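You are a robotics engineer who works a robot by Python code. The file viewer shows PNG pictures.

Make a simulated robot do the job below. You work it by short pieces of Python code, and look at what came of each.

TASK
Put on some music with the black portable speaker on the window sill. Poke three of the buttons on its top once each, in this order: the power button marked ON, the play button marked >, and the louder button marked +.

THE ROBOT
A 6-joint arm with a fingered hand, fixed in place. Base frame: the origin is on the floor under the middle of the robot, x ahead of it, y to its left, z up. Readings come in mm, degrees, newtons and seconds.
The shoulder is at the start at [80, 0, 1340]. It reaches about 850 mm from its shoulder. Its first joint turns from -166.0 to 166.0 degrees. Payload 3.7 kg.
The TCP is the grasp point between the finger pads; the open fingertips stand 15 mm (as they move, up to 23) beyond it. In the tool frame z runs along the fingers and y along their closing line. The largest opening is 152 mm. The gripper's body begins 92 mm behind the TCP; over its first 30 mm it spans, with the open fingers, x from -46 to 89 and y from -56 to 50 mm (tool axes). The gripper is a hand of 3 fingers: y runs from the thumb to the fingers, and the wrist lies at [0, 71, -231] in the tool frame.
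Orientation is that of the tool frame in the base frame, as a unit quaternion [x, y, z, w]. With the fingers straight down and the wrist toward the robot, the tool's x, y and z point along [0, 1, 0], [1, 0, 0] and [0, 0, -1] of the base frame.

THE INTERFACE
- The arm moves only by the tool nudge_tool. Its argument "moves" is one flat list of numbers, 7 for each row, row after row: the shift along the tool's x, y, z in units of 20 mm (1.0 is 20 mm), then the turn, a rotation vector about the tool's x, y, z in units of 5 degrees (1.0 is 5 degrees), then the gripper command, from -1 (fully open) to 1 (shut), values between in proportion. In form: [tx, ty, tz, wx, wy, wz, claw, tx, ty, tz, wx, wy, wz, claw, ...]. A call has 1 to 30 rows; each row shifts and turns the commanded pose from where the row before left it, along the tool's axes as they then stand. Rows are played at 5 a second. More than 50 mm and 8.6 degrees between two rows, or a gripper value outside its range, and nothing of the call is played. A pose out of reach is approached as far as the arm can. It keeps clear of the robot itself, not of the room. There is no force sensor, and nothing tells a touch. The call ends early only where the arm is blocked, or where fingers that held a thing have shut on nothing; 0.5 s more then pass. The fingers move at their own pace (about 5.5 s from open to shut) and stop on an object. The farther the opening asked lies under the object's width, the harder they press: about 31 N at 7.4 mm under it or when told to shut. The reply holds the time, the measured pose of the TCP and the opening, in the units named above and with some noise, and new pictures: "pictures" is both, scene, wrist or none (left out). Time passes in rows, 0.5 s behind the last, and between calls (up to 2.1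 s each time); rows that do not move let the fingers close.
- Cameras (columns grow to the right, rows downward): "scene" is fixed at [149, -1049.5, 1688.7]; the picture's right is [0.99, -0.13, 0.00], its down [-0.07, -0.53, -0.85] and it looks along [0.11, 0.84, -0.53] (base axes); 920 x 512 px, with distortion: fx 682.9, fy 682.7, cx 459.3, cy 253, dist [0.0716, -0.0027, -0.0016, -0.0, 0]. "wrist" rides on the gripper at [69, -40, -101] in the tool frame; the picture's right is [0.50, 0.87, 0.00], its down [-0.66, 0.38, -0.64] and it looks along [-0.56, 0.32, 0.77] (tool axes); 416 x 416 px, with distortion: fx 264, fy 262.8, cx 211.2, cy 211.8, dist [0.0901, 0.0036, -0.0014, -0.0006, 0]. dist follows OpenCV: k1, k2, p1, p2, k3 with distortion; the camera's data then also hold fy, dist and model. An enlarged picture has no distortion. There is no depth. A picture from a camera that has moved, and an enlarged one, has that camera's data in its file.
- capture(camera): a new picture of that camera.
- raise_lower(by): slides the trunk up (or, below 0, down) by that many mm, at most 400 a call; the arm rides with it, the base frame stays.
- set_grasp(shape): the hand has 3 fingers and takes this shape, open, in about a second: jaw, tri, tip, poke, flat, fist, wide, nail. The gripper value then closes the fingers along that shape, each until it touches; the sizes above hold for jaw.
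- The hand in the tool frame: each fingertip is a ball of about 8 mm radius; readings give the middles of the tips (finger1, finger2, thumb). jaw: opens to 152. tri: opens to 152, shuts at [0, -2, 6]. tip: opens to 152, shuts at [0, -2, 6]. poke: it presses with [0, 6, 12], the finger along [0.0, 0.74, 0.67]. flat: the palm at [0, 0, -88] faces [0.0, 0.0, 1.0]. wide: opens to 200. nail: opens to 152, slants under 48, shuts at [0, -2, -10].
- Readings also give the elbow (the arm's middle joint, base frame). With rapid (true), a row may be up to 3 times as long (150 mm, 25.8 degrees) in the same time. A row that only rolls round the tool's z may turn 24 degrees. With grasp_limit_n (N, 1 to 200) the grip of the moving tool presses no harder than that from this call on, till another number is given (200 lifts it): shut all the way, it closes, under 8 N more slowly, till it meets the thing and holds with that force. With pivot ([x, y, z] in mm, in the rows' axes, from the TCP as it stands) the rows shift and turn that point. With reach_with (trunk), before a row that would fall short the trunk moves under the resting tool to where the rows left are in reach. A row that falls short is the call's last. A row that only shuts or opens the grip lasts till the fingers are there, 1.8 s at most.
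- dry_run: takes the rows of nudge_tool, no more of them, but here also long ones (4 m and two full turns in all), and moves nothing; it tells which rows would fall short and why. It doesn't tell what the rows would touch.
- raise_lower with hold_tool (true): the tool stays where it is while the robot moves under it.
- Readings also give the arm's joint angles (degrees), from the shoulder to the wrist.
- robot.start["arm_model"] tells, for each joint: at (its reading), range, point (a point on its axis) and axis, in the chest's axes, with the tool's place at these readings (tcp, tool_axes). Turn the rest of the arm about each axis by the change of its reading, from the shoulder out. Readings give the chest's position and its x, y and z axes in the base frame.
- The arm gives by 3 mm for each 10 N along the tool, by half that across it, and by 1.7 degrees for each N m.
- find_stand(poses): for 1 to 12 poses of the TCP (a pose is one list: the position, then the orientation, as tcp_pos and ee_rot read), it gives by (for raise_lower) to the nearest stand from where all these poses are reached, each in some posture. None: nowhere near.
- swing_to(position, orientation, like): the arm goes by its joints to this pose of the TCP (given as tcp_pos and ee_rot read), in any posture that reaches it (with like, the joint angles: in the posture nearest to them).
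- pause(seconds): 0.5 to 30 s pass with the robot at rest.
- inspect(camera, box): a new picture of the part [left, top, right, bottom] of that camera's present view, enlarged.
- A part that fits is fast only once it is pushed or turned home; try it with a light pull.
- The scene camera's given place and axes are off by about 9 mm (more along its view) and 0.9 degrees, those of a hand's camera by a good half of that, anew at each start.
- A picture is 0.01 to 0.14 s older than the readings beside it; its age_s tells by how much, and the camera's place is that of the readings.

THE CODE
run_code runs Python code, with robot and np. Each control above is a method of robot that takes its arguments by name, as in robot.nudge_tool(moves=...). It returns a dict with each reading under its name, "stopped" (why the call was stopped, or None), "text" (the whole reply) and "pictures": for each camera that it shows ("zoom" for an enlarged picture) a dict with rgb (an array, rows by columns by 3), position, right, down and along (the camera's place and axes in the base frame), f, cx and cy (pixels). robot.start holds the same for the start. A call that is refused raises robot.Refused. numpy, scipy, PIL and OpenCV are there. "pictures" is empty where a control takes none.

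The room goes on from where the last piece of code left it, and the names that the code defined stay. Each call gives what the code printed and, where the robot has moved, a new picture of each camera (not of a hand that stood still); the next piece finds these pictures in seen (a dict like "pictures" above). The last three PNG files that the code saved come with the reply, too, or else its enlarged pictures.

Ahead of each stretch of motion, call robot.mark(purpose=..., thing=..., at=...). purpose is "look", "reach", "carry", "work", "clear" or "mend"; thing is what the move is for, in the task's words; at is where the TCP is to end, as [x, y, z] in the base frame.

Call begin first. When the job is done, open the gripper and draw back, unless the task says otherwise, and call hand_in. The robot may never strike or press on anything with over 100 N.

Request:
begin()

```text
The code runs in /workdir/runs/start0.
time_s: 0.0
tcp_pos: [-39.6, -555.1, 1338.6]
ee_rot: [0.707, 0.707, 0.0, 0.0]
opening: 152.1
shape: jaw
fingertips: [[72.6, 42.2, 5.8], [-73.5, 41.9, 6.0], [0.4, -83.4, 5.9]]
joint angles: [95.0, 100.8, 0.0, 26.9, -45.0, -115.2, -119.5]
elbow: [51.4, -327.1, 1439.9]
trunk travel left (down, up): [-700.0, 140.0]
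chest position: [-0.3, -0.7, 1340.2]
chest axes: [[1.0, 0.0, 0.0], [0.0, 1.0, 0.0002], [0.0, -0.0002, 1.0]]
at 0 s; pictures: scene, wrist
```

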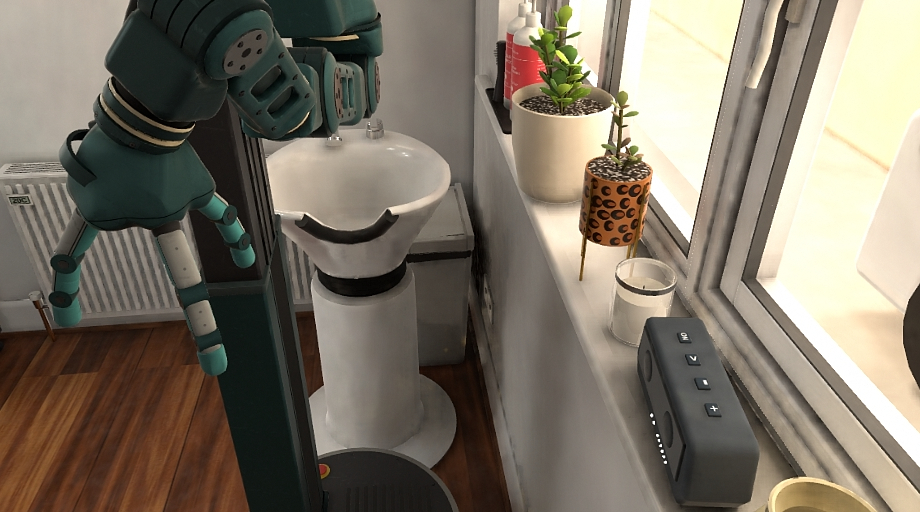

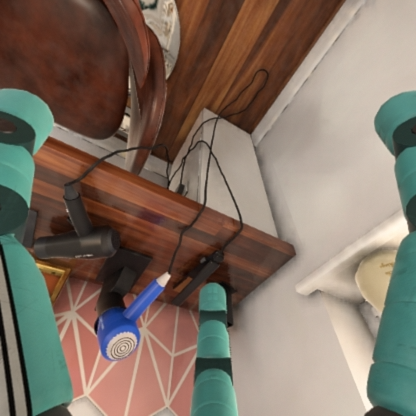

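```python
import json
s=robot.start
for k,v in s.items():
    if k!='pictures': print(k,v)
for c,p in s['pictures'].items():
    print(c,{k:v for k,v in p.items() if k!='rgb'})
r=robot.inspect(camera='scene',box=[620,300,800,512])
print({k:v for k,v in r['pictures']['zoom'].items() if k!='rgb'}, r['pictures']['zoom']['rgb'].shape)
z1=r['pictures']['zoom']
r=robot.inspect(camera='scene',box=[650,320,750,430])
z2=r['pictures']['zoom']
print({k:v for k,v in z2.items() if k!='rgb'}, z2['rgb'].shape)
```

```text
stopped None
text time_s: 0.0
tcp_pos: [-39.6, -555.1, 1338.6]
ee_rot: [0.707, 0.707, 0.0, 0.0]
opening: 152.1
shape: jaw
fingertips: [[72.6, 42.2, 5.8], [-73.5, 41.9, 6.0], [0.4, -83.4, 5.9]]
joint angles: [95.0, 100.8, 0.0, 26.9, -45.0, -115.2, -119.5]
elbow: [51.4, -327.1, 1439.9]
trunk travel left (down, up): [-700.0, 140.0]
chest position: [-0.3, -0.7, 1340.2]
chest axes: [[1.0, 0.0, 0.0], [0.0, 1.0, 0.0002], [0.0, -0.0002, 1.0]]
time_s 0.0
tcp_pos [-39.6, -555.1, 1338.6]
ee_rot [0.707, 0.707, 0.0, 0.0]
opening 152.1
shape jaw
fingertips [[72.6, 42.2, 5.8], [-73.5, 41.9, 6.0], [0.4, -83.4, 5.9]]
joint angles [95.0, 100.8, 0.0, 26.9, -45.0, -115.2, -119.5]
elbow [51.4, -327.1, 1439.9]
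trunk travel left (down, up) [-700.0, 140.0]
chest position [-0.3, -0.7, 1340.2]
chest axes [[1.0, 0.0, 0.0], [0.0, 1.0, 0.0002], [0.0, -0.0002, 1.0]]
arm_model {'at': [95.0, 100.8, 0.0, 26.86, -45.04, -115.16, -119.55], 'range': [[-164.0, 164.0], [-66.0, 124.0], [0.0, 0.0], [2.0, 147.0], [-164.0, 164.0], [-115.0, 55.0], [-172.0, 172.0]], 'point': [[80.1, 0.3, 98.3], [80.1, 0.3, 0.1], [71.3, -99.9, 19.3], [51.4, -327.1, 98.5], [43.8, -414.5, 121.9], [31.5, -554.8, 230.7], [-13.5, -554.7, 177.1]], 'axis': [[0.0, -0.0002, -1.0], [-0.9962, 0.0872, 0.0], [0.0, 0.0, 0.0], [-0.9962, 0.0872, 0.0], [-0.069, -0.7885, 0.6112], [-0.6662, 0.4924, 0.5601], [-0.6427, 0.0017, -0.7661]], 'slides': [False, False, False, False, False, False, False], 'tcp': [-39.2, -554.3, 0.1], 'tool_axes': [[0.0005, 1.0, 0.0019], [1.0, -0.0005, 0.0001], [0.0001, 0.0019, -1.0]]}
scene {'position': array([  149. , -1049.5,  1688.7]), 'right': array([ 0.9917, -0.1283,  0.    ]), 'down': array([-0.0686, -0.53  , -0.8452]), 'along': array([ 0.1085,  0.8382, -0.5344]), 'f': 682.9, 'cx': 459.3, 'cy': 253.0, 'fy': 682.7, 'dist': array([ 0.0716, -0.0027, -0.0016, -0.    ,  0.    ]), 'model': 'radial', 'age_s': 0.127}
wrist {'position': array([ -79.4, -485.6, 1441.3]), 'right': array([8.667e-01, 4.989e-01, 3.000e-04]), 'down': array([ 0.3823, -0.6644,  0.6422]), 'along': array([ 0.3206, -0.5565, -0.7665]), 'f': 264.0, 'cx': 211.2, 'cy': 211.8, 'fy': 262.8, 'dist': array([ 0.0901,  0.0036, -0.0014, -0.0006,  0.    ]), 'model': 'radial', 'age_s': 0.113}
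{'position': array([  149. , -1049.5,  1688.7]), 'right': array([ 0.9917, -0.1283,  0.    ]), 'down': array([-0.0686, -0.53  , -0.8452]), 'along': array([ 0.1085,  0.8382, -0.5344]), 'f': 1665.0, 'cx': -141.9, 'cy': -113.3, 'age_s': 0.127} (511, 920, 3)
{'position': array([  149. , -1049.5,  1688.7]), 'right': array([ 0.9917, -0.1283,  0.    ]), 'down': array([-0.0686, -0.53  , -0.8452]), 'along': array([ 0.1085,  0.8382, -0.5344]), 'f': 3198.2, 'cx': -654.6, 'cy': -311.1, 'age_s': 0.127} (511, 920, 3)
at 0 s; pictures: 002_zoom.png, 003_zoom.png
```

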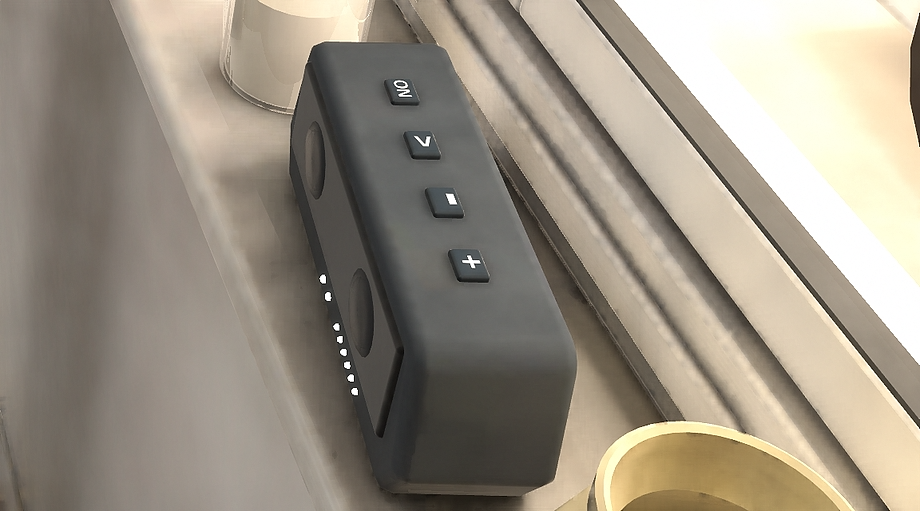

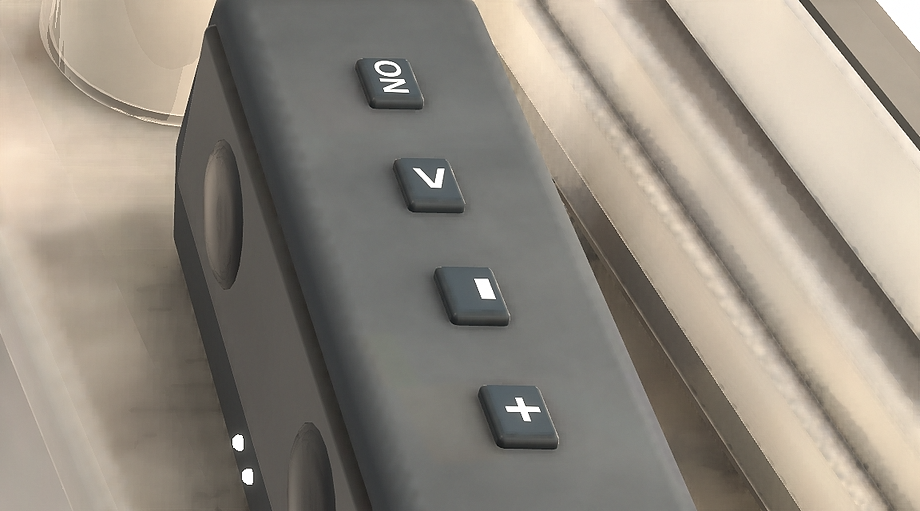

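```python
from PIL import Image
import cv2
r=robot.inspect(camera='wrist',box=[280,200,416,336]); zw=r['pictures']['zoom']
print({k:v for k,v in zw.items() if k!='rgb'}, zw['rgb'].shape)
r=robot.inspect(camera='scene',box=[460,256,920,512]); z3=r['pictures']['zoom']
print({k:v for k,v in z3.items() if k!='rgb'})
r=robot.inspect(camera='scene',box=[0,100,520,400]); z4=r['pictures']['zoom']
print({k:v for k,v in z4.items() if k!='rgb'})
def ray(p,u,v):
    if 'dist' in p:
        K=np.array([[p['f'],0,p['cx']],[0,p['fy'],p['cy']],[0,0,1]])
        x,y=cv2.undistortPoints(np.array([[[u,v]]],float),K,np.array(p['dist']))[0,0]
    else:
        x=(u-p['cx'])/p['f']; y=(v-p['cy'])/p['f']
    d=np.array(p['along'])+x*np.array(p['right'])+y*np.array(p['down'])
    return np.array(p['position'],float),d/np.linalg.norm(d)
def proj(p,X):
    d=np.array(X,float)-p['position']
    x=d@p['right']/(d@p['along']); y=d@p['down']/(d@p['along'])
    if 'dist' in p:
        k1,k2,p1,p2,k3=p['dist']; r2=x*x+y*y; s=1+k1*r2+k2*r2*r2
        x,y=x*s+2*p1*x*y+p2*(r2+2*x*x), y*s+p1*(r2+2*y*y)+2*p2*x*y
        return np.array([p['f']*x+p['cx'],p['fy']*y+p['cy']])
    return np.array([p['f']*x+p['cx'],p['f']*y+p['cy']])
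def atz(p,u,v,z):
    o,d=ray(p,u,v); return o+d*(z-o[2])/d[2]
for z in (1000,1050,1100,1150,1200,1250):
    print(z,[atz(z2,u,v,z).round(0) for u,v in [(391,81),(431,183),(474,294),(520,415)]])
```

```text
{'position': array([ -79.4, -485.6, 1441.3]), 'right': array([8.667e-01, 4.989e-01, 3.000e-04]), 'down': array([ 0.3823, -0.6644,  0.6422]), 'along': array([ 0.3206, -0.5565, -0.7665]), 'f': 821.1, 'cx': -200.3, 'cy': 36.5, 'age_s': 0.113} (416, 416, 3)
{'position': array([  149. , -1049.5,  1688.7]), 'right': array([ 0.9917, -0.1283,  0.    ]), 'down': array([-0.0686, -0.53  , -0.8452]), 'along': array([ 0.1085,  0.8382, -0.5344]), 'f': 1374.3, 'cx': 9.2, 'cy': -6.1, 'age_s': 0.127}
{'position': array([  149. , -1049.5,  1688.7]), 'right': array([ 0.9917, -0.1283,  0.    ]), 'down': array([-0.0686, -0.53  , -0.8452]), 'along': array([ 0.1085,  0.8382, -0.5344]), 'f': 1167.8, 'cx': 789.3, 'cy': 260.3, 'age_s': 0.127}
1000 [array([ 607., -260., 1000.]), array([ 599., -311., 1000.]), array([ 591., -362., 1000.]), array([ 582., -413., 1000.])]
1050 [array([ 574., -317., 1050.]), array([ 566., -365., 1050.]), array([ 559., -412., 1050.]), array([ 551., -460., 1050.])]
1100 [array([ 541., -375., 1100.]), array([ 534., -418., 1100.]), array([ 527., -462., 1100.]), array([ 520., -506., 1100.])]
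1150 [array([ 507., -432., 1150.]), array([ 501., -472., 1150.]), array([ 495., -512., 1150.]), array([ 488., -552., 1150.])]
1200 [array([ 474., -489., 1200.]), array([ 468., -526., 1200.]), array([ 463., -562., 1200.]), array([ 457., -598., 1200.])]
1250 [array([ 441., -547., 1250.]), array([ 436., -579., 1250.]), array([ 430., -612., 1250.]), array([ 425., -644., 1250.])]
at 0 s; pictures: 004_zoom.png, 005_zoom.png, 006_zoom.png
```

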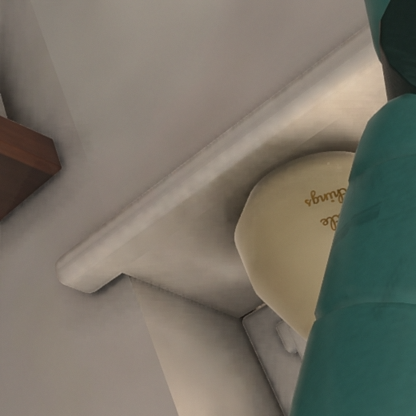

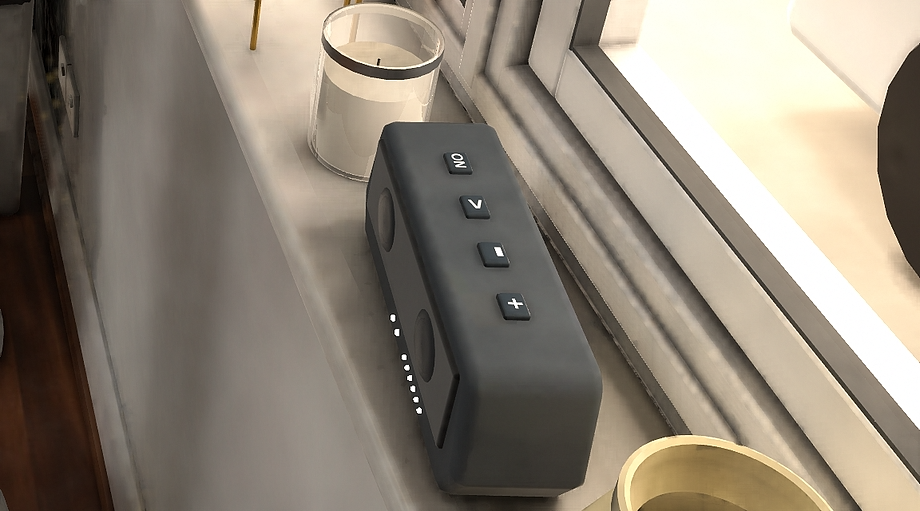

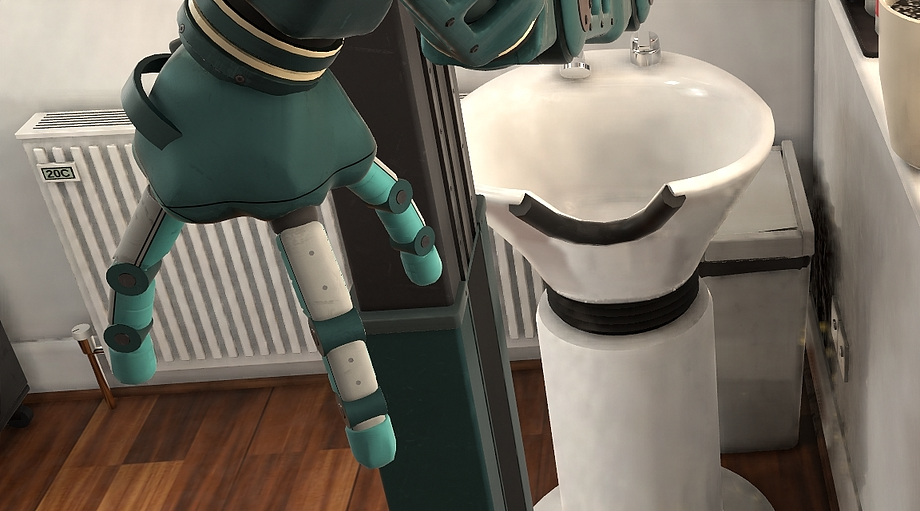

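```python
from scipy.spatial.transform import Rotation as Rot
def plane(p,a,b):
    o,d1=ray(p,*a);_,d2=ray(p,*b); n=np.cross(d1,d2); n/=np.linalg.norm(n); return n,n@o
n1,c1=plane(z3,(178,5),(408,508)); n2,c2=plane(zw,(62,272),(372,38))
for y in (-900,-600,-400,0):
    print(y,np.linalg.solve(np.array([n1,n2,[0,1,0]]),[c1,c2,y]))
sc=s['pictures']['scene']; wr=s['pictures']['wrist']
print(atz(sc,505,500,0),atz(sc,470,325,0),atz(wr,252,135,0),atz(wr,345,2,0))
R=Rot.from_quat(s['ee_rot']).as_matrix()
for t in s['fingertips']:
    X=R@t+s['tcp_pos']; print(X,proj(z4,X),proj(wr,X))
print(R.T@(wr['position']-s['tcp_pos']))
```

```text
-900 [ 452.32124978 -900.         1003.34146009]
-600 [ 446.88839549 -600.         1006.12897044]
-400 [ 443.26649263 -400.         1007.98731067]
0 [ 436.02268691    0.         1011.70399114]
[450.70069555 239.25104771   0.        ] [ 465.33373618 1063.87597402    0.        ] [ 439.38380786 -921.67379541    0.        ] [ 437.91122501 -285.41868797    0.        ]
[   2.6 -482.5 1332.8] [397.50142908 278.88885561] [398.77492111 107.6257126 ]
[   2.3 -628.6 1332.6] [347.40787491 455.15218178] [210.3900708  290.76885409]
[-123.  -554.7 1332.7] [113.09352473 376.59058697] [ 23.92265106 107.19432607]
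[  69.5  -39.8 -102.7]
at 0 s; pictures: none, as the robot has not moved
```

```python
am=s['arm_model']
def fk(q,chest=np.array([-0.3,-0.7,1340.2])):
    T=np.eye(4); pts=[]
    for i in range(7):
        ax=np.array(am['axis'][i]); p=np.array(am['point'][i])
        pts.append((T@np.r_[p,1])[:3]+chest)
        if np.linalg.norm(ax)<.5: continue
        Ri=Rot.from_rotvec(ax/np.linalg.norm(ax)*np.radians(q[i]-am['at'][i])).as_matrix()
        Ti=np.eye(4);Ti[:3,:3]=Ri;Ti[:3,3]=p-Ri@p; T=T@Ti
    return (T@np.r_[am['tcp'],1])[:3]+chest, T[:3,:3]@np.array(am['tool_axes']).T, np.array(pts)
from scipy.optimize import least_squares
idx=[0,1,3,4,5,6]
lo=np.array([am['range'][i][0] for i in idx]);hi=np.array([am['range'][i][1] for i in idx])
def ik(P,Rm,q0):
    def f(x):
        q=np.zeros(7);q[idx]=x;p,r,_=fk(q)
        return np.r_[p-P,300*Rot.from_matrix(r@Rm.T).as_rotvec()]
    o=least_squares(f,np.clip(np.array(q0)[idx],lo+.01,hi-.01),bounds=(lo,hi))
    q=np.zeros(7);q[idx]=o.x; return q,np.linalg.norm(o.fun)
R0=Rot.from_quat(s['ee_rot']).as_matrix(); P0=np.array(s['tcp_pos'])
def ori(yaw,tilt):
    return Rot.from_euler('z',yaw,degrees=True).as_matrix()@R0@Rot.from_euler('x',tilt,degrees=True).as_matrix()
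for yaw in (90,120,135,150,180):
  for tilt in (10,25):
    Rt=ori(yaw,tilt); Pt=np.array([500,-420,1200.])
    q=np.array(am['at']); rv=Rot.from_matrix(R0.T@Rt).as_rotvec(); es=[];qs=[]
    for t in np.linspace(0,1,21):
        q,e=ik(P0+(Pt-P0)*t,R0@Rot.from_rotvec(rv*t).as_matrix(),q); es.append(e);qs.append(q)
    q2,e2=ik(np.array([510,-520,1110.]),Rt,q)
    print(yaw,tilt,(Rt@[0,.74,.67]).round(2),max(es).round(1),np.abs(np.diff(qs,axis=0)).max().round(0),q.round(0),q2.round(0),round(e2,1),fk(q)[2][5].round(0))
# window geometry, nominal camera
for uv in [(440,75),(680,430)]: print('frame foot',atz(z3,*uv,1008))
for uv in [(448,495),(560,495)]: print('spk foot',atz(z3,*uv,1008))
print('candle',atz(z3,365,150,1008))
for z in (1070,1080,1090,1100): print(z,[atz(z3,*uv,z).round(0) for uv in [(385,124),(492,124),(478,370),(598,370)]])
```

```text
90 10 [ 0.    0.61 -0.79] 56.0 9.0 [  36.   67.    0.   73.  -39. -102. -148.] [  44.   72.    0.   37.  -35.  -74. -135.] 0.0 [ 500. -310. 1415.]
90 25 [ 0.    0.39 -0.92] 47.8 12.0 [  32.   58.    0.   85.  -51.  -93. -149.] [  40.   60.    0.   58.  -47.  -72. -134.] 0.0 [ 500. -258. 1379.]
120 10 [-0.31  0.53 -0.79] 49.0 9.0 [  42.   62.    0.   85.  -14.  -99. -170.] [  49.   64.    0.   56.   -9.  -71. -169.] 0.0 [ 445. -325. 1415.]
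120 25 [-0.19  0.34 -0.92] 43.3 12.0 [  39.   52.    0.  101.  -19.  -90. -171.] [  47.   51.    0.   77.  -13.  -64. -169.] 0.0 [ 419. -280. 1379.]
135 10 [-0.43  0.43 -0.79] 46.7 9.0 [  44.   62.    0.   87.   -1.  -98. -172.] [  48.   66.    0.   52.   -5.  -68. -172.] 59.6 [ 427. -339. 1414.]
135 25 [-0.27  0.27 -0.92] 42.5 12.0 [  44.   52.    0.  103.   -3.  -89. -172.] [  48.   51.    0.   77.   -5.  -62. -172.] 56.1 [ 392. -301. 1377.]
150 10 [-0.53  0.31 -0.79] 94.4 9.0 [  48.   60.    0.   93.   13. -102. -172.] [  44.   87.    0.    2.  -12.  -41. -172.] 119.7 [ 390. -344. 1419.]
150 25 [-0.34  0.19 -0.92] 87.6 12.0 [  49.   52.    0.  107.   15.  -94. -172.] [  47.   50.    0.   79.   -0.  -63. -172.] 124.6 [ 353. -317. 1388.]
180 10 [-0.61  0.   -0.79] 175.2 10.0 [  55.   60.    0.  107.   46. -115. -172.] [  54.   55.    0.   92.   29.  -96. -172.] 262.1 [ 311. -336. 1449.]
180 25 [-0.39  0.   -0.92] 163.8 12.0 [  58.   56.    0.  113.   48. -106. -172.] [  56.   49.    0.   99.   31.  -86. -172.] 250.3 [ 285. -329. 1426.]
frame foot [ 632.85869109 -156.26491621 1008.        ]
frame foot [ 633.08995999 -534.35989695 1008.        ]
spk foot [ 472.25321187 -561.55389038 1008.        ]
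spk foot [ 537.54554145 -570.00100733 1008.        ]
candle [ 534.97489262 -245.29235885 1008.        ]
1070 [array([ 525., -291., 1070.]), array([ 603., -301., 1070.]), array([ 495., -525., 1070.]), array([ 565., -534., 1070.])]
1080 [array([ 519., -304., 1080.]), array([ 595., -313., 1080.]), array([ 489., -533., 1080.]), array([ 558., -542., 1080.])]
1090 [array([ 513., -316., 1090.]), array([ 588., -326., 1090.]), array([ 484., -542., 1090.]), array([ 551., -551., 1090.])]
1100 [array([ 507., -328., 1100.]), array([ 581., -338., 1100.]), array([ 478., -550., 1100.]), array([ 545., -559., 1100.])]
at 0 s; pictures: none, as the robot has not moved
```

```python
Rt=ori(108,15); P1=np.array([470,-410,1230.])
q=np.array([38,62,0,80,-25,-95,-160.]); q1,e=ik(P1,Rt,q); print(q1.round(1),e)
for P in ([525,-380,1095],[510,-520,1095],[535,-360,1080]): print(ik(np.array(P,float),Rt,q1)[0].round(0), fk(ik(np.array(P,float),Rt,q1)[0])[2][3:].round(0).tolist())
def rows_from(poses,Pc,Rc,claw=-1):
    rows=[]
    for P,Rm in poses:
        rows+=list(Rc.T@(P-Pc)/20)+list(np.degrees(Rot.from_matrix(Rc.T@Rm).as_rotvec())/5)+[claw]
        Pc,Rc=P,Rm
    return [float(x) for x in rows]
q0=np.array(am['at']); N=22
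poses=[]
pa,ra,_=fk(q0)
for i in range(1,N+1):
    t=i/N; u=0.5-0.5*np.cos(np.pi*t)
    p,r,pts=fk(q0+(q1-q0)*u); r=Rot.from_matrix(r).as_matrix()
    poses.append((p+(P0-pa)*(1-u),r))
    print(i,p.round(0),pts[5].round(0),pts[3].round(0))
rows=rows_from(poses,P0,R0); A=np.array(rows).reshape(-1,7)
print(np.linalg.norm(A[:,:3],axis=1).max()*20,np.linalg.norm(A[:,3:6],axis=1).max()*5)
print(robot.dry_run(moves=rows)['text'])
def atx(p,u,v,x):
    o,d=ray(p,u,v); return o+d*(x-o[0])/d[0]
print('handle',atx(sc,752,85,620),'orange pot foot',atz(sc,582,280,1008),'plant top',atx(sc,622,92,540),'candle top',atx(sc,645,275,535))
```

```text
[  39.4   61.6    0.    94.8  -27.1 -104.4 -167.1] 2.9219123224761823e-13
[  32.   47.    0.   89.  -31.  -89. -154.] [[311.0, -148.0, 1135.0], [382.0, -192.0, 1171.0], [485.0, -258.0, 1299.0], [503.0, -313.0, 1259.0]]
[  46.   60.    0.   60.  -23.  -69. -156.] [[299.0, -224.0, 1200.0], [362.0, -288.0, 1211.0], [470.0, -398.0, 1299.0], [488.0, -453.0, 1259.0]]
[  30.   45.    0.   89.  -33.  -88. -151.] [[312.0, -133.0, 1126.0], [385.0, -175.0, 1160.0], [495.0, -238.0, 1284.0], [513.0, -293.0, 1244.0]]
1 [ -37. -556. 1340.] [  34. -556. 1570.] [  53. -328. 1438.]
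2 [ -28. -559. 1338.] [  42. -556. 1569.] [  57. -330. 1434.]
3 [ -14. -564. 1335.] [  56. -557. 1566.] [  65. -332. 1428.]
4 [   6. -569. 1331.] [  74. -557. 1562.] [  76. -334. 1421.]
5 [  31. -575. 1326.] [  97. -556. 1557.] [  90. -336. 1411.]
6 [  60. -579. 1320.] [ 124. -553. 1551.] [ 107. -337. 1399.]
7 [  94. -582. 1313.] [ 154. -547. 1544.] [ 126. -337. 1386.]
8 [ 131. -583. 1305.] [ 187. -538. 1536.] [ 146. -335. 1371.]
9 [ 169. -580. 1297.] [ 220. -526. 1527.] [ 168. -331. 1356.]
10 [ 209. -573. 1289.] [ 254. -510. 1517.] [ 191. -325. 1339.]
11 [ 249. -563. 1281.] [ 286. -490. 1507.] [ 213. -316. 1323.]
12 [ 286. -550. 1272.] [ 315. -468. 1497.] [ 233. -305. 1306.]
13 [ 322. -533. 1265.] [ 342. -443. 1487.] [ 253. -292. 1290.]
14 [ 354. -515. 1257.] [ 365. -417. 1478.] [ 270. -278. 1274.]
15 [ 383. -496. 1251.] [ 384. -392. 1468.] [ 284. -264. 1260.]
16 [ 407. -477. 1245.] [ 399. -367. 1460.] [ 296. -249. 1247.]
17 [ 427. -458. 1241.] [ 410. -345. 1453.] [ 306. -236. 1236.]
18 [ 443. -442. 1237.] [ 419. -325. 1446.] [ 313. -224. 1226.]
19 [ 455. -429. 1234.] [ 424. -309. 1441.] [ 318. -215. 1219.]
20 [ 463. -418. 1232.] [ 428. -298. 1437.] [ 322. -207. 1213.]
21 [ 468. -412. 1230.] [ 430. -291. 1435.] [ 324. -203. 1210.]
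22 [ 470. -410. 1230.] [ 430. -288. 1434.] [ 325. -201. 1209.]
41.52114546151119 7.823159051893524
every row is in reach
fingertips at the last pose, as now bent (base frame): [[389.0, -395.0, 1215.0], [528.0, -350.0, 1215.0], [496.0, -488.0, 1247.0]]
handle [ 620.         -258.03064286 1402.09371601] orange pot foot [ 488.9533528   -97.30625042 1008.        ] plant top [ 540.          -34.10499607 1321.51322794] candle top [ 535.         -239.06394035 1109.96762139]
at 0 s; pictures: scene, wrist
```

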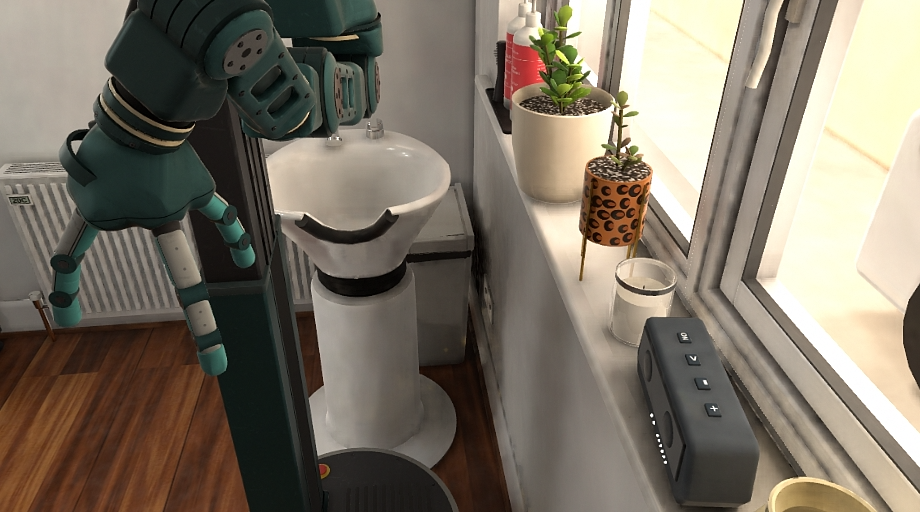

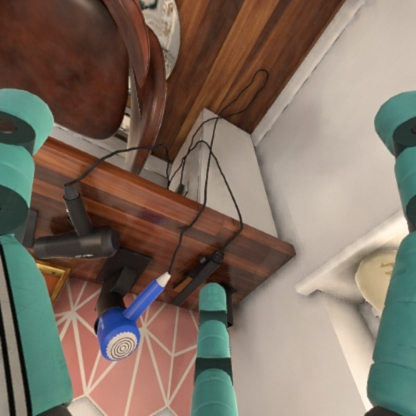

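```python
robot.mark(purpose='reach',thing='power button marked ON on the speaker',at=[470,-410,1230])
r=robot.set_grasp(shape='poke'); print(r['text'])
r=robot.nudge_tool(moves=rows,pictures='both'); print(r['text'])
Pc,Rc=poses[-1]
rA=r
zA=robot.inspect(camera='scene',box=[560,150,800,450])['pictures']['zoom']
```

```text
time_s: 1.6
tcp_pos: [-39.6, -555.1, 1338.7]
ee_rot: [0.707, 0.707, 0.0, 0.0]
opening: 0.0
shape: poke
fingertips: [[15.4, 9.2, -30.7], [-16.6, 8.8, -31.0], [-0.1, 5.0, 5.6]]
joint angles: [95.0, 100.8, 0.0, 26.9, -45.0, -115.2, -119.6]
elbow: [51.4, -327.1, 1439.9]
trunk travel left (down, up): [-700.0, 140.0]
chest position: [-0.2, -0.7, 1340.2]
chest axes: [[1.0, 0.0, 0.0], [0.0, 1.0, 0.0002], [0.0, -0.0002, 1.0]]
time_s: 6.4
tcp_pos: [470.1, -408.7, 1231.2]
ee_rot: [-0.153, 0.98, -0.128, 0.021]
opening: 0.0
shape: poke
fingertips: [[17.1, 9.1, -33.7], [-17.2, 9.3, -34.2], [0.1, -0.4, 5.7]]
joint angles: [39.3, 61.9, 0.0, 94.7, -27.3, -104.6, -166.9]
elbow: [327.3, -200.4, 1208.6]
joints allow a turn about the tool's z of: [50.0, 0.0]
trunk travel left (down, up): [-700.0, 140.0]
chest position: [-0.1, -0.7, 1340.2]
chest axes: [[1.0, 0.0, -0.0001], [0.0, 1.0, 0.0002], [0.0001, -0.0002, 1.0]]
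at 6 s; pictures: scene, wrist, 011_zoom.png
```

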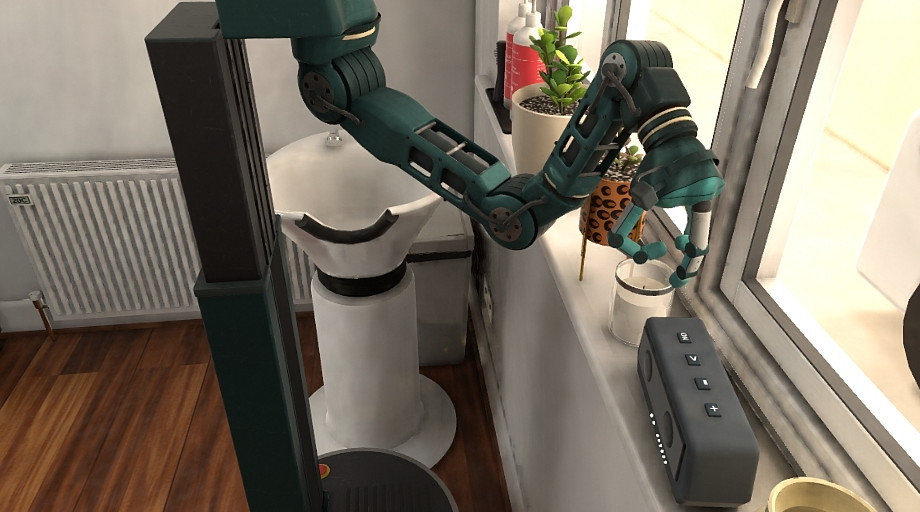

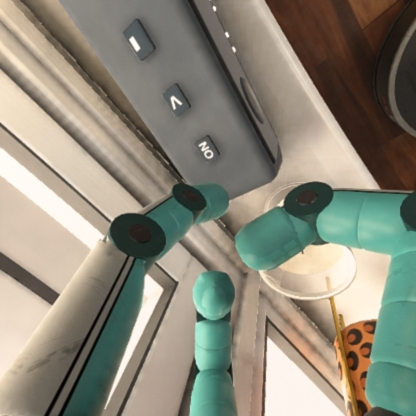

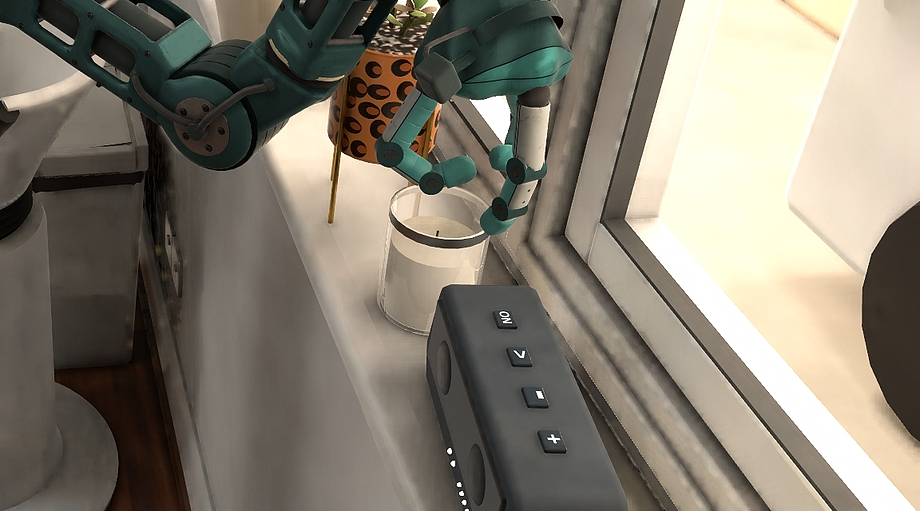

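```python
wA=robot.inspect(camera='wrist',box=[80,0,260,180])['pictures']['zoom']
wA2=robot.inspect(camera='wrist',box=[150,160,310,320])['pictures']['zoom']
sA=robot.inspect(camera='scene',box=[610,220,760,305])['pictures']['zoom']
for p in (wA,wA2,sA): print({k:v for k,v in p.items() if k!='rgb'})
RA=Rot.from_quat(rA['ee_rot']).as_matrix()
for t in rA['fingertips']:
    X=RA@t+rA['tcp_pos']; print(X,proj(sA,X),proj(wA2,X))
```

```text
{'position': array([ 407.6, -442.3, 1338.8]), 'right': array([-0.7311,  0.6439, -0.2256]), 'down': array([0.4659, 0.7128, 0.5243]), 'along': array([ 0.4984,  0.2782, -0.8211]), 'f': 621.4, 'cx': 301.5, 'cy': 475.7, 'age_s': 0.103}
{'position': array([ 407.6, -442.3, 1338.8]), 'right': array([-0.7311,  0.6439, -0.2256]), 'down': array([0.4659, 0.7128, 0.5243]), 'along': array([ 0.4984,  0.2782, -0.8211]), 'f': 690.6, 'cx': 159.8, 'cy': 135.3, 'age_s': 0.103}
{'position': array([  149. , -1049.5,  1688.7]), 'right': array([ 0.9917, -0.1283,  0.    ]), 'down': array([-0.0686, -0.53  , -0.8452]), 'along': array([ 0.1085,  0.8382, -0.5344]), 'f': 4122.9, 'cx': -889.1, 'cy': 197.9, 'age_s': 0.118}
[ 448.43152641 -397.30746387 1261.39267085] [199.79249742 172.15250137] [278.55811932 210.56777382]
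[ 480.99745102 -386.53757458 1261.89271022] [338.93380471 130.4713935 ] [157.37201912 336.77476066]
[ 470.58007343 -410.49119698 1225.79434159] [305.22714935 351.71279446] [159.44196457  97.74982143]
at 6 s; pictures: 013_zoom.png, 014_zoom.png, 015_zoom.png
```

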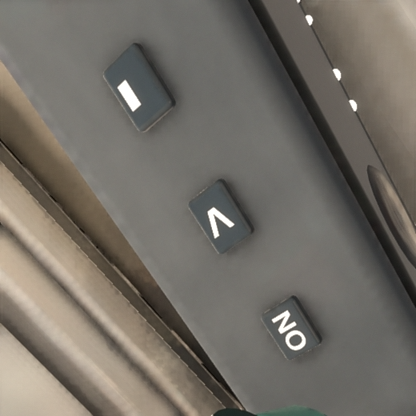

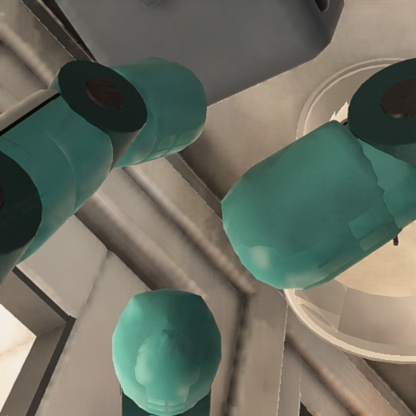

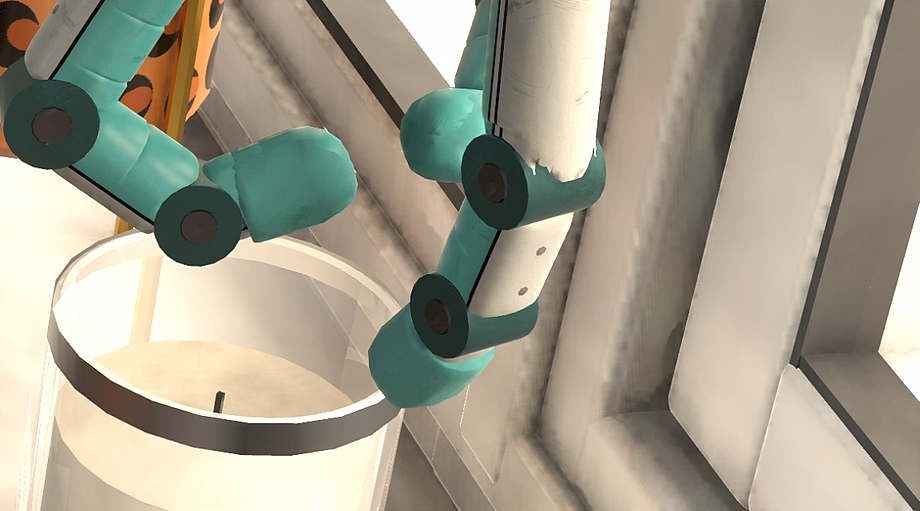

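```python
def cen(p,u,v,rad=24,th=None):
    g=p['rgb'].astype(float).mean(2); u=int(round(u));v=int(round(v))
    y0,x0=max(0,v-rad),max(0,u-rad)
    w=g[y0:v+rad+1,x0:u+rad+1]
    m=np.clip((w-(th or 150))/40,0,1); yy,xx=np.indices(w.shape)
    return (x0+(m*xx).sum()/m.sum(),y0+(m*yy).sum()/m.sum())
obs=[] # (cam, pic, name or known point, uv, sigma in rad)
for n,a,b in [('ON',(391,77),(289,331)),('play',(430,178),(219,222)),('minus',(485,289),(130,96))]:
    obs.append(('s',z2,n,cen(z2,*a),0.0005)); obs.append(('w',wA,n,cen(wA,*b),0.0015)); print(obs[-2][3],obs[-1][3])
obs.append(('s',z2,'plus',cen(z2,522,409),0.0005))
for n,a,b in [('L1',(323,279),(352,105)),('L2',(328,296),(336,75)),('L3',(336.5,327),(308,20))]:
    obs.append(('s',z1,n,a,0.001)); obs.append(('w',wA,n,b,0.004))
for t,a,b in zip(rA['fingertips'],[(312,172),(446,133),(414,360)],[(283,222),(166,347),(166,107)]):
    X=RA@t+rA['tcp_pos']; obs.append(('s',sA,X,a,0.0015)); obs.append(('w',wA2,X,b,0.008))
for t,a in zip(s['fingertips'],[(422,265),(373,447),(132,365)]):
    obs.append(('s',z4,R0@t+P0,a,0.004))
def corr(p,c):
    M=np.array([p['right'],p['down'],p['along']]).T
    M2=M@Rot.from_rotvec(c[3:]).as_matrix()
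    q=dict(p); q.update(position=p['position']+M@c[:3],right=M2[:,0],down=M2[:,1],along=M2[:,2]); return q
def ba(obs,verbose=True):
    names=sorted({o[2] for o in obs if isinstance(o[2],str)})
    def f(x):
        C={'s':x[:6],'w':x[6:12]}; Pn={n:x[12+3*i:15+3*i] for i,n in enumerate(names)}
        res=[x[:3]/[7,7,12],x[3:6]/np.radians(.7),x[6:9]/[4,4,6],x[9:12]/np.radians(.45)]
        for c,p,n,uv,sg in obs:
            X=Pn[n] if isinstance(n,str) else n
            res.append((proj(corr(p,C[c]),X)-uv)/p['f']/sg)
        res.append([(Pn[n][2]-Pn['ON'][2])/0.3 for n in ('play','minus','plus')])
        return np.concatenate(res)
    x0=np.r_[np.zeros(12),np.tile([510,-420,1100.],len(names))]
    o=least_squares(f,x0,x_scale='jac'); sd=np.sqrt(np.diag(np.linalg.inv(o.jac.T@o.jac))); x=o.x
    Pn={n:x[12+3*i:15+3*i] for i,n in enumerate(names)}
    if verbose:
        print('cost',o.cost,'s',x[:3].round(1),np.degrees(x[3:6]).round(2),'w',x[6:9].round(1),np.degrees(x[9:12]).round(2))
        for i,n in enumerate(names): print(n,Pn[n].round(1),sd[12+3*i:15+3*i].round(1))
        print(o.fun[12:].round(1))
    return {'s':x[:6],'w':x[6:12]},Pn
C,Pn=ba(obs)
def ortho(p,c,z,x0,x1,y0,y1,k=5):
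    q=corr(p,c); src=np.float32([proj(q,[x,y,z]) for x,y in [(x1,y1),(x1,y0),(x0,y0),(x0,y1)]])
    W,H=int((y1-y0)*k),int((x1-x0)*k)
    return cv2.warpPerspective(p['rgb'],cv2.getPerspectiveTransform(src,np.float32([[0,0],[W,0],[W,H],[0,H]])),(W,H))
z=Pn['ON'][2]; cx=round(Pn['play'][0]);cy=round(Pn['ON'][1]); print(cx,cy)
Image.fromarray(np.vstack([ortho(z2,C['s'],z,cx-40,cx+30,cy-160,cy+25),ortho(wA,C['w'],z,cx-40,cx+30,cy-160,cy+25)])).save('o.png')
```

```text
(np.float64(391.08845448291675), np.float64(77.08149889169151)) (np.float64(289.1944575657377), np.float64(330.37706660368445))
(np.float64(432.3794622293874), np.float64(177.19400621833256)) (np.float64(217.38265481651376), np.float64(220.28735665137614))
(np.float64(485.4588048827962), np.float64(288.5162528153936)) (np.float64(128.68771266540642), np.float64(95.27246376811594))
cost 3.903572065495007 s [-8.5  2.3 10.2] [-0.03 -0.65 -0.73] w [-1.1 -1.7 -1.4] [ 0.05 -0.05 -0.06]
L1 [ 445.2 -467.5 1065.7] [1.7 1.9 2.7]
L2 [ 443.7 -479.  1065.8] [1.7 1.9 2.7]
L3 [ 440.8 -498.9 1065.5] [1.7 1.8 2.7]
ON [ 488.2 -425.  1150.5] [1.3 1.5 1.8]
minus [ 479.9 -504.  1150.4] [1.4 1.5 1.8]
play [ 483.2 -464.  1150.5] [1.3 1.5 1.8]
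plus [ 472.  -543.2 1150.5] [1.6 1.5 1.8]
[ 0.1  0.1  0.1  0.  -0.1  0.1 -0.   0.  -0.1 -0.1 -0.1 -0.  -0.  -0.
  0.  -0.   0.  -0.   0.1 -0.   0.1 -0.   0.  -0.   0.  -0.  -0.5  0.1
  0.4  0.   0.7 -0.1 -0.3 -0.4 -0.1 -0.5 -0.1  0.1 -0.2  1.  -0.5 -0.
  0.6 -0.2  0.  -0.1  0. ]
483 -425
at 6 s; pictures: o.png
```

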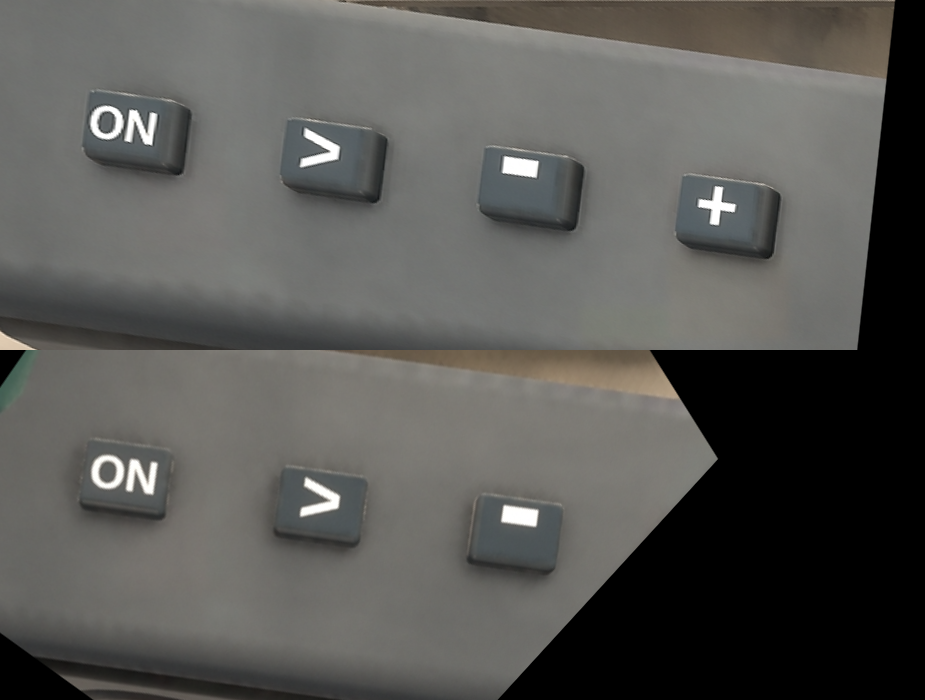

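```python
tip=np.array([0.1,-0.4,5.7]); off=Rc@tip
def line(Pa,Pb,n):
    return [(Pa+(Pb-Pa)*(0.5-0.5*np.cos(np.pi*i/n)),Rc) for i in range(1,n+1)]
def go(ps,pictures='both'):
    global Pc
    r=robot.nudge_tool(moves=rows_from(ps,Pc,Rc),pictures=pictures); Pc=ps[-1][0]
    Rm=Rot.from_quat(r['ee_rot']).as_matrix()
    print(r['time_s'],r['stopped'],'cmd',Pc.round(1),'tcp',r['tcp_pos'],'tip',r['fingertips'][2],(Rm@r['fingertips'][2]+r['tcp_pos']).round(1))
    return r
H=np.array([487.6,-425.4,1176.])-off
robot.mark(purpose='reach',thing='power button marked ON',at=H.round().tolist())
rB=go(line(Pc,H,6))
wB=robot.inspect(camera='wrist',box=[60,30,280,250])['pictures']['zoom']
sB=robot.inspect(camera='scene',box=[640,280,740,400])['pictures']['zoom']
led0=robot.inspect(camera='scene',box=[630,395,700,480])['pictures']['zoom']
for n in Pn: print(n,proj(corr(wB,C['w']),Pn[n]).round(1))
RB=Rot.from_quat(rB['ee_rot']).as_matrix()
for t in rB['fingertips']:
    X=RB@t+rB['tcp_pos']; print(X,proj(corr(sB,C['s']),X),proj(corr(wB,C['w']),X))
```

```text
8.1 None cmd [ 487.1 -423.6 1181.4] tcp [487.4, -422.3, 1182.3] tip [0.1, -0.4, 5.7] [ 487.9 -424.1 1176.9]
L1 [359.9  40. ]
L2 [344.5   9.8]
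L3 [317.  -46.1]
ON [302.8 277.9]
minus [132.   31.9]
play [228.2 165.4]
plus [  27. -146.]
[ 465.74028813 -410.9675493  1212.52155593] [380.93959389  38.81376834] [373.0276947  406.47258954]
[ 498.30591526 -400.19728343 1213.03273389] [478.77214599   8.15667661] [285.25773196 496.25324543]
[ 487.87849455 -424.08058356 1176.89069643] [452.85293437 164.73493662] [286.37273368 322.08701933]
at 8 s; pictures: scene, wrist, 017_zoom.png, 018_zoom.png, 019_zoom.png
```

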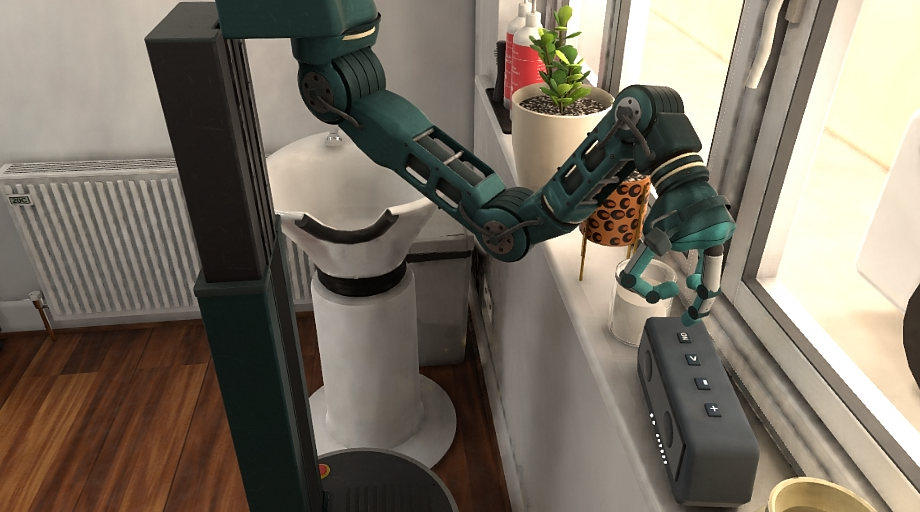

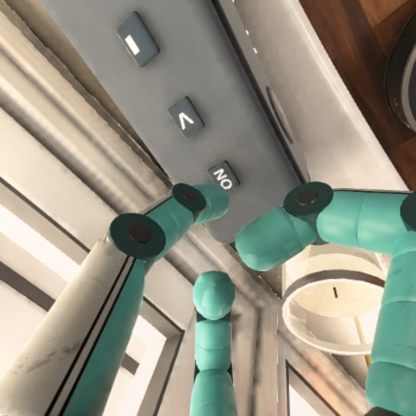

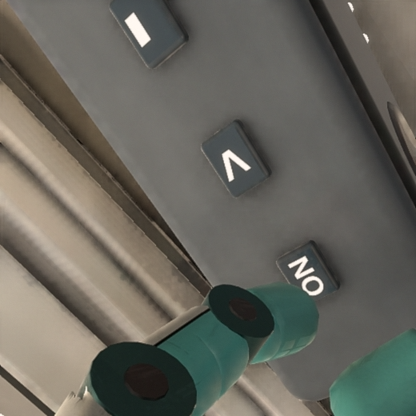

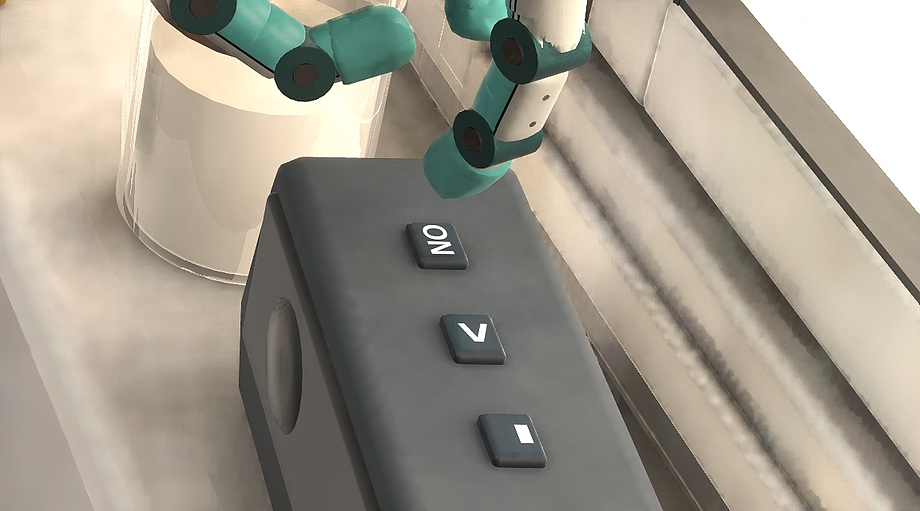

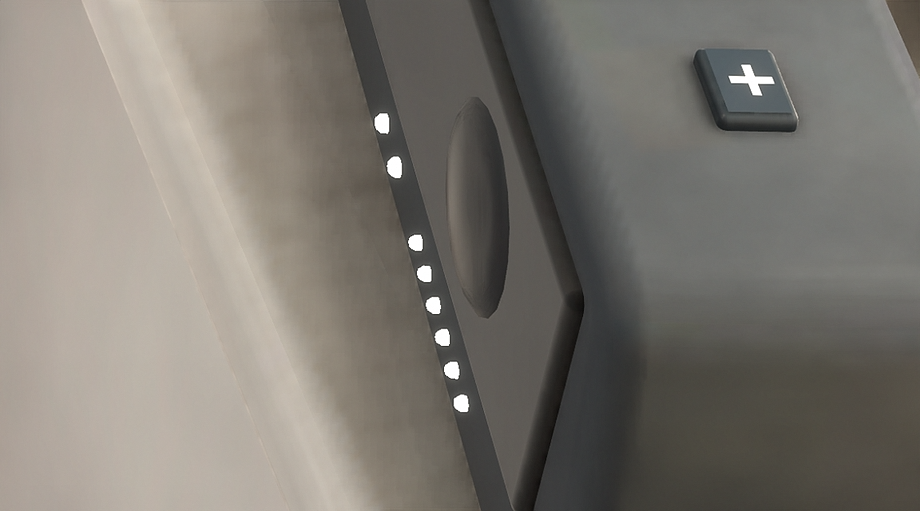

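```python
obs.append(('w',wB,'play',cen(wB,235,166),0.0015))
obs.append(('w',wB,'minus',cen(wB,137,29),0.0015))
obs.append(('w',wB,'ON',cen(wB,306,276),0.003))
obs.append(('s',sB,RB@rB['fingertips'][2]+rB['tcp_pos'],(455,165),0.0015))
C,Pn=ba(obs)
z=Pn['ON'][2]
Image.fromarray(np.vstack([ortho(p,C[c],z,453,503,-575,-400) for p,c in [(z2,'s'),(wA,'w'),(wB,'w')]])).save('o.png')
```

```text
cost 11.894660354582614 s [-7.3  6.6 10.4] [ 0.35 -0.76 -0.41] w [-3.  -0.6 -1.3] [0.47 0.79 0.24]
L1 [ 443.  -466.9 1065.9] [1.4 1.6 2.4]
L2 [ 441.5 -478.4 1065.9] [1.4 1.6 2.4]
L3 [ 438.6 -498.3 1065.6] [1.4 1.5 2.3]
ON [ 487.  -424.4 1149.7] [1.1 1.2 1.5]
minus [ 478.6 -503.4 1149.6] [1.2 1.4 1.6]
play [ 481.9 -463.5 1149.7] [1.1 1.3 1.5]
plus [ 470.4 -543.  1149.7] [1.4 1.4 1.6]
[ 0.   0.6  0.4 -0.1 -0.2  0.2  0.9 -0.5 -0.1 -0.4  1.2 -0.6  0.   0.
 -0.3  0.  -0.3  0.1 -0.2  0.  -0.3  0.1 -0.2  0.  -0.3  0.1 -0.1 -0.2
  1.1 -0.6  1.1 -0.5  0.1 -0.5  0.5 -0.8 -0.1 -0.  -0.1  1.4 -0.5  0.1
  0.7  0.4 -0.8  0.5 -1.1  0.4 -0.4  0.5  0.5 -0.3  0.1 -0.3  0. ]
at 8 s; pictures: o.png
```

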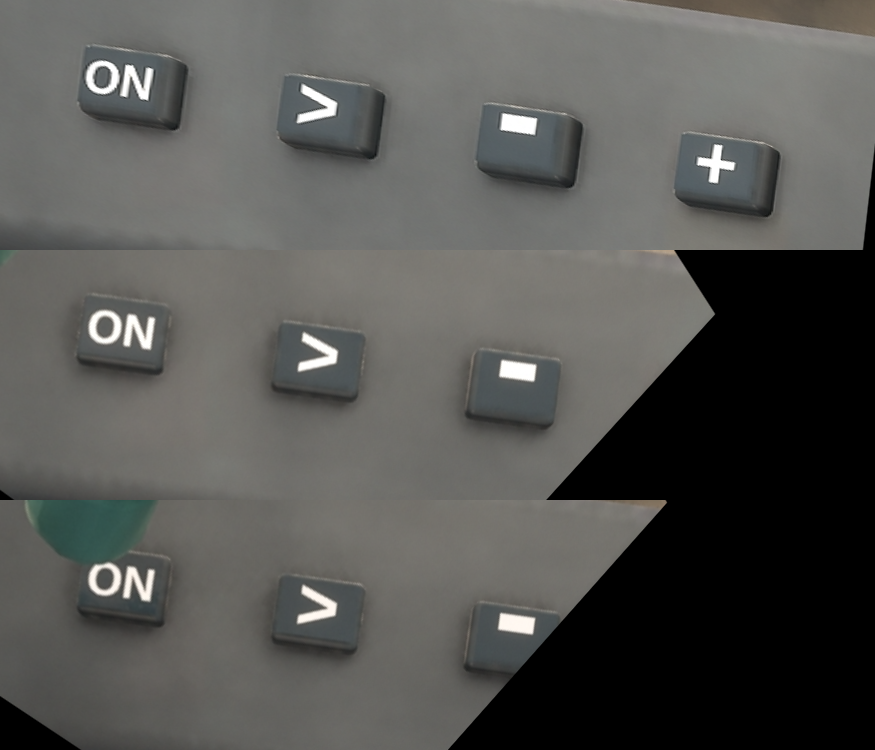

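```python
bias=np.array([0.3,1.3,0.9])
B={'ON':np.array([486.9,-425.6,1149.7]),'play':np.array([481.3,-464.8,1149.7]),'plus':np.array([470.1,-543.8,1149.7])}
def over(n,h): return B[n]+[0,0,8+h]-off-bias
T=over('ON',-4)
robot.mark(purpose='work',thing='power button marked ON',at=T.round().tolist())
r=go(line(Pc,T,5),'none'); print(r['fingertips'],r['ee_rot'])
robot.inspect(camera='scene',box=[640,290,740,380])
led1=robot.inspect(camera='scene',box=[630,395,700,480])['pictures']['zoom']
```

```text
9.2 None cmd [ 486.1 -425.1 1158.2] tcp [485.5, -425.3, 1163.4] tip [0.1, -0.4, 5.7] [ 486.  -427.1 1158. ]
[[17.1, 9.1, -33.7], [-17.2, 9.3, -34.2], [0.1, -0.4, 5.7]] [-0.154, 0.979, -0.131, 0.023]
at 9 s; pictures: scene, wrist, 022_zoom.png, 023_zoom.png
```

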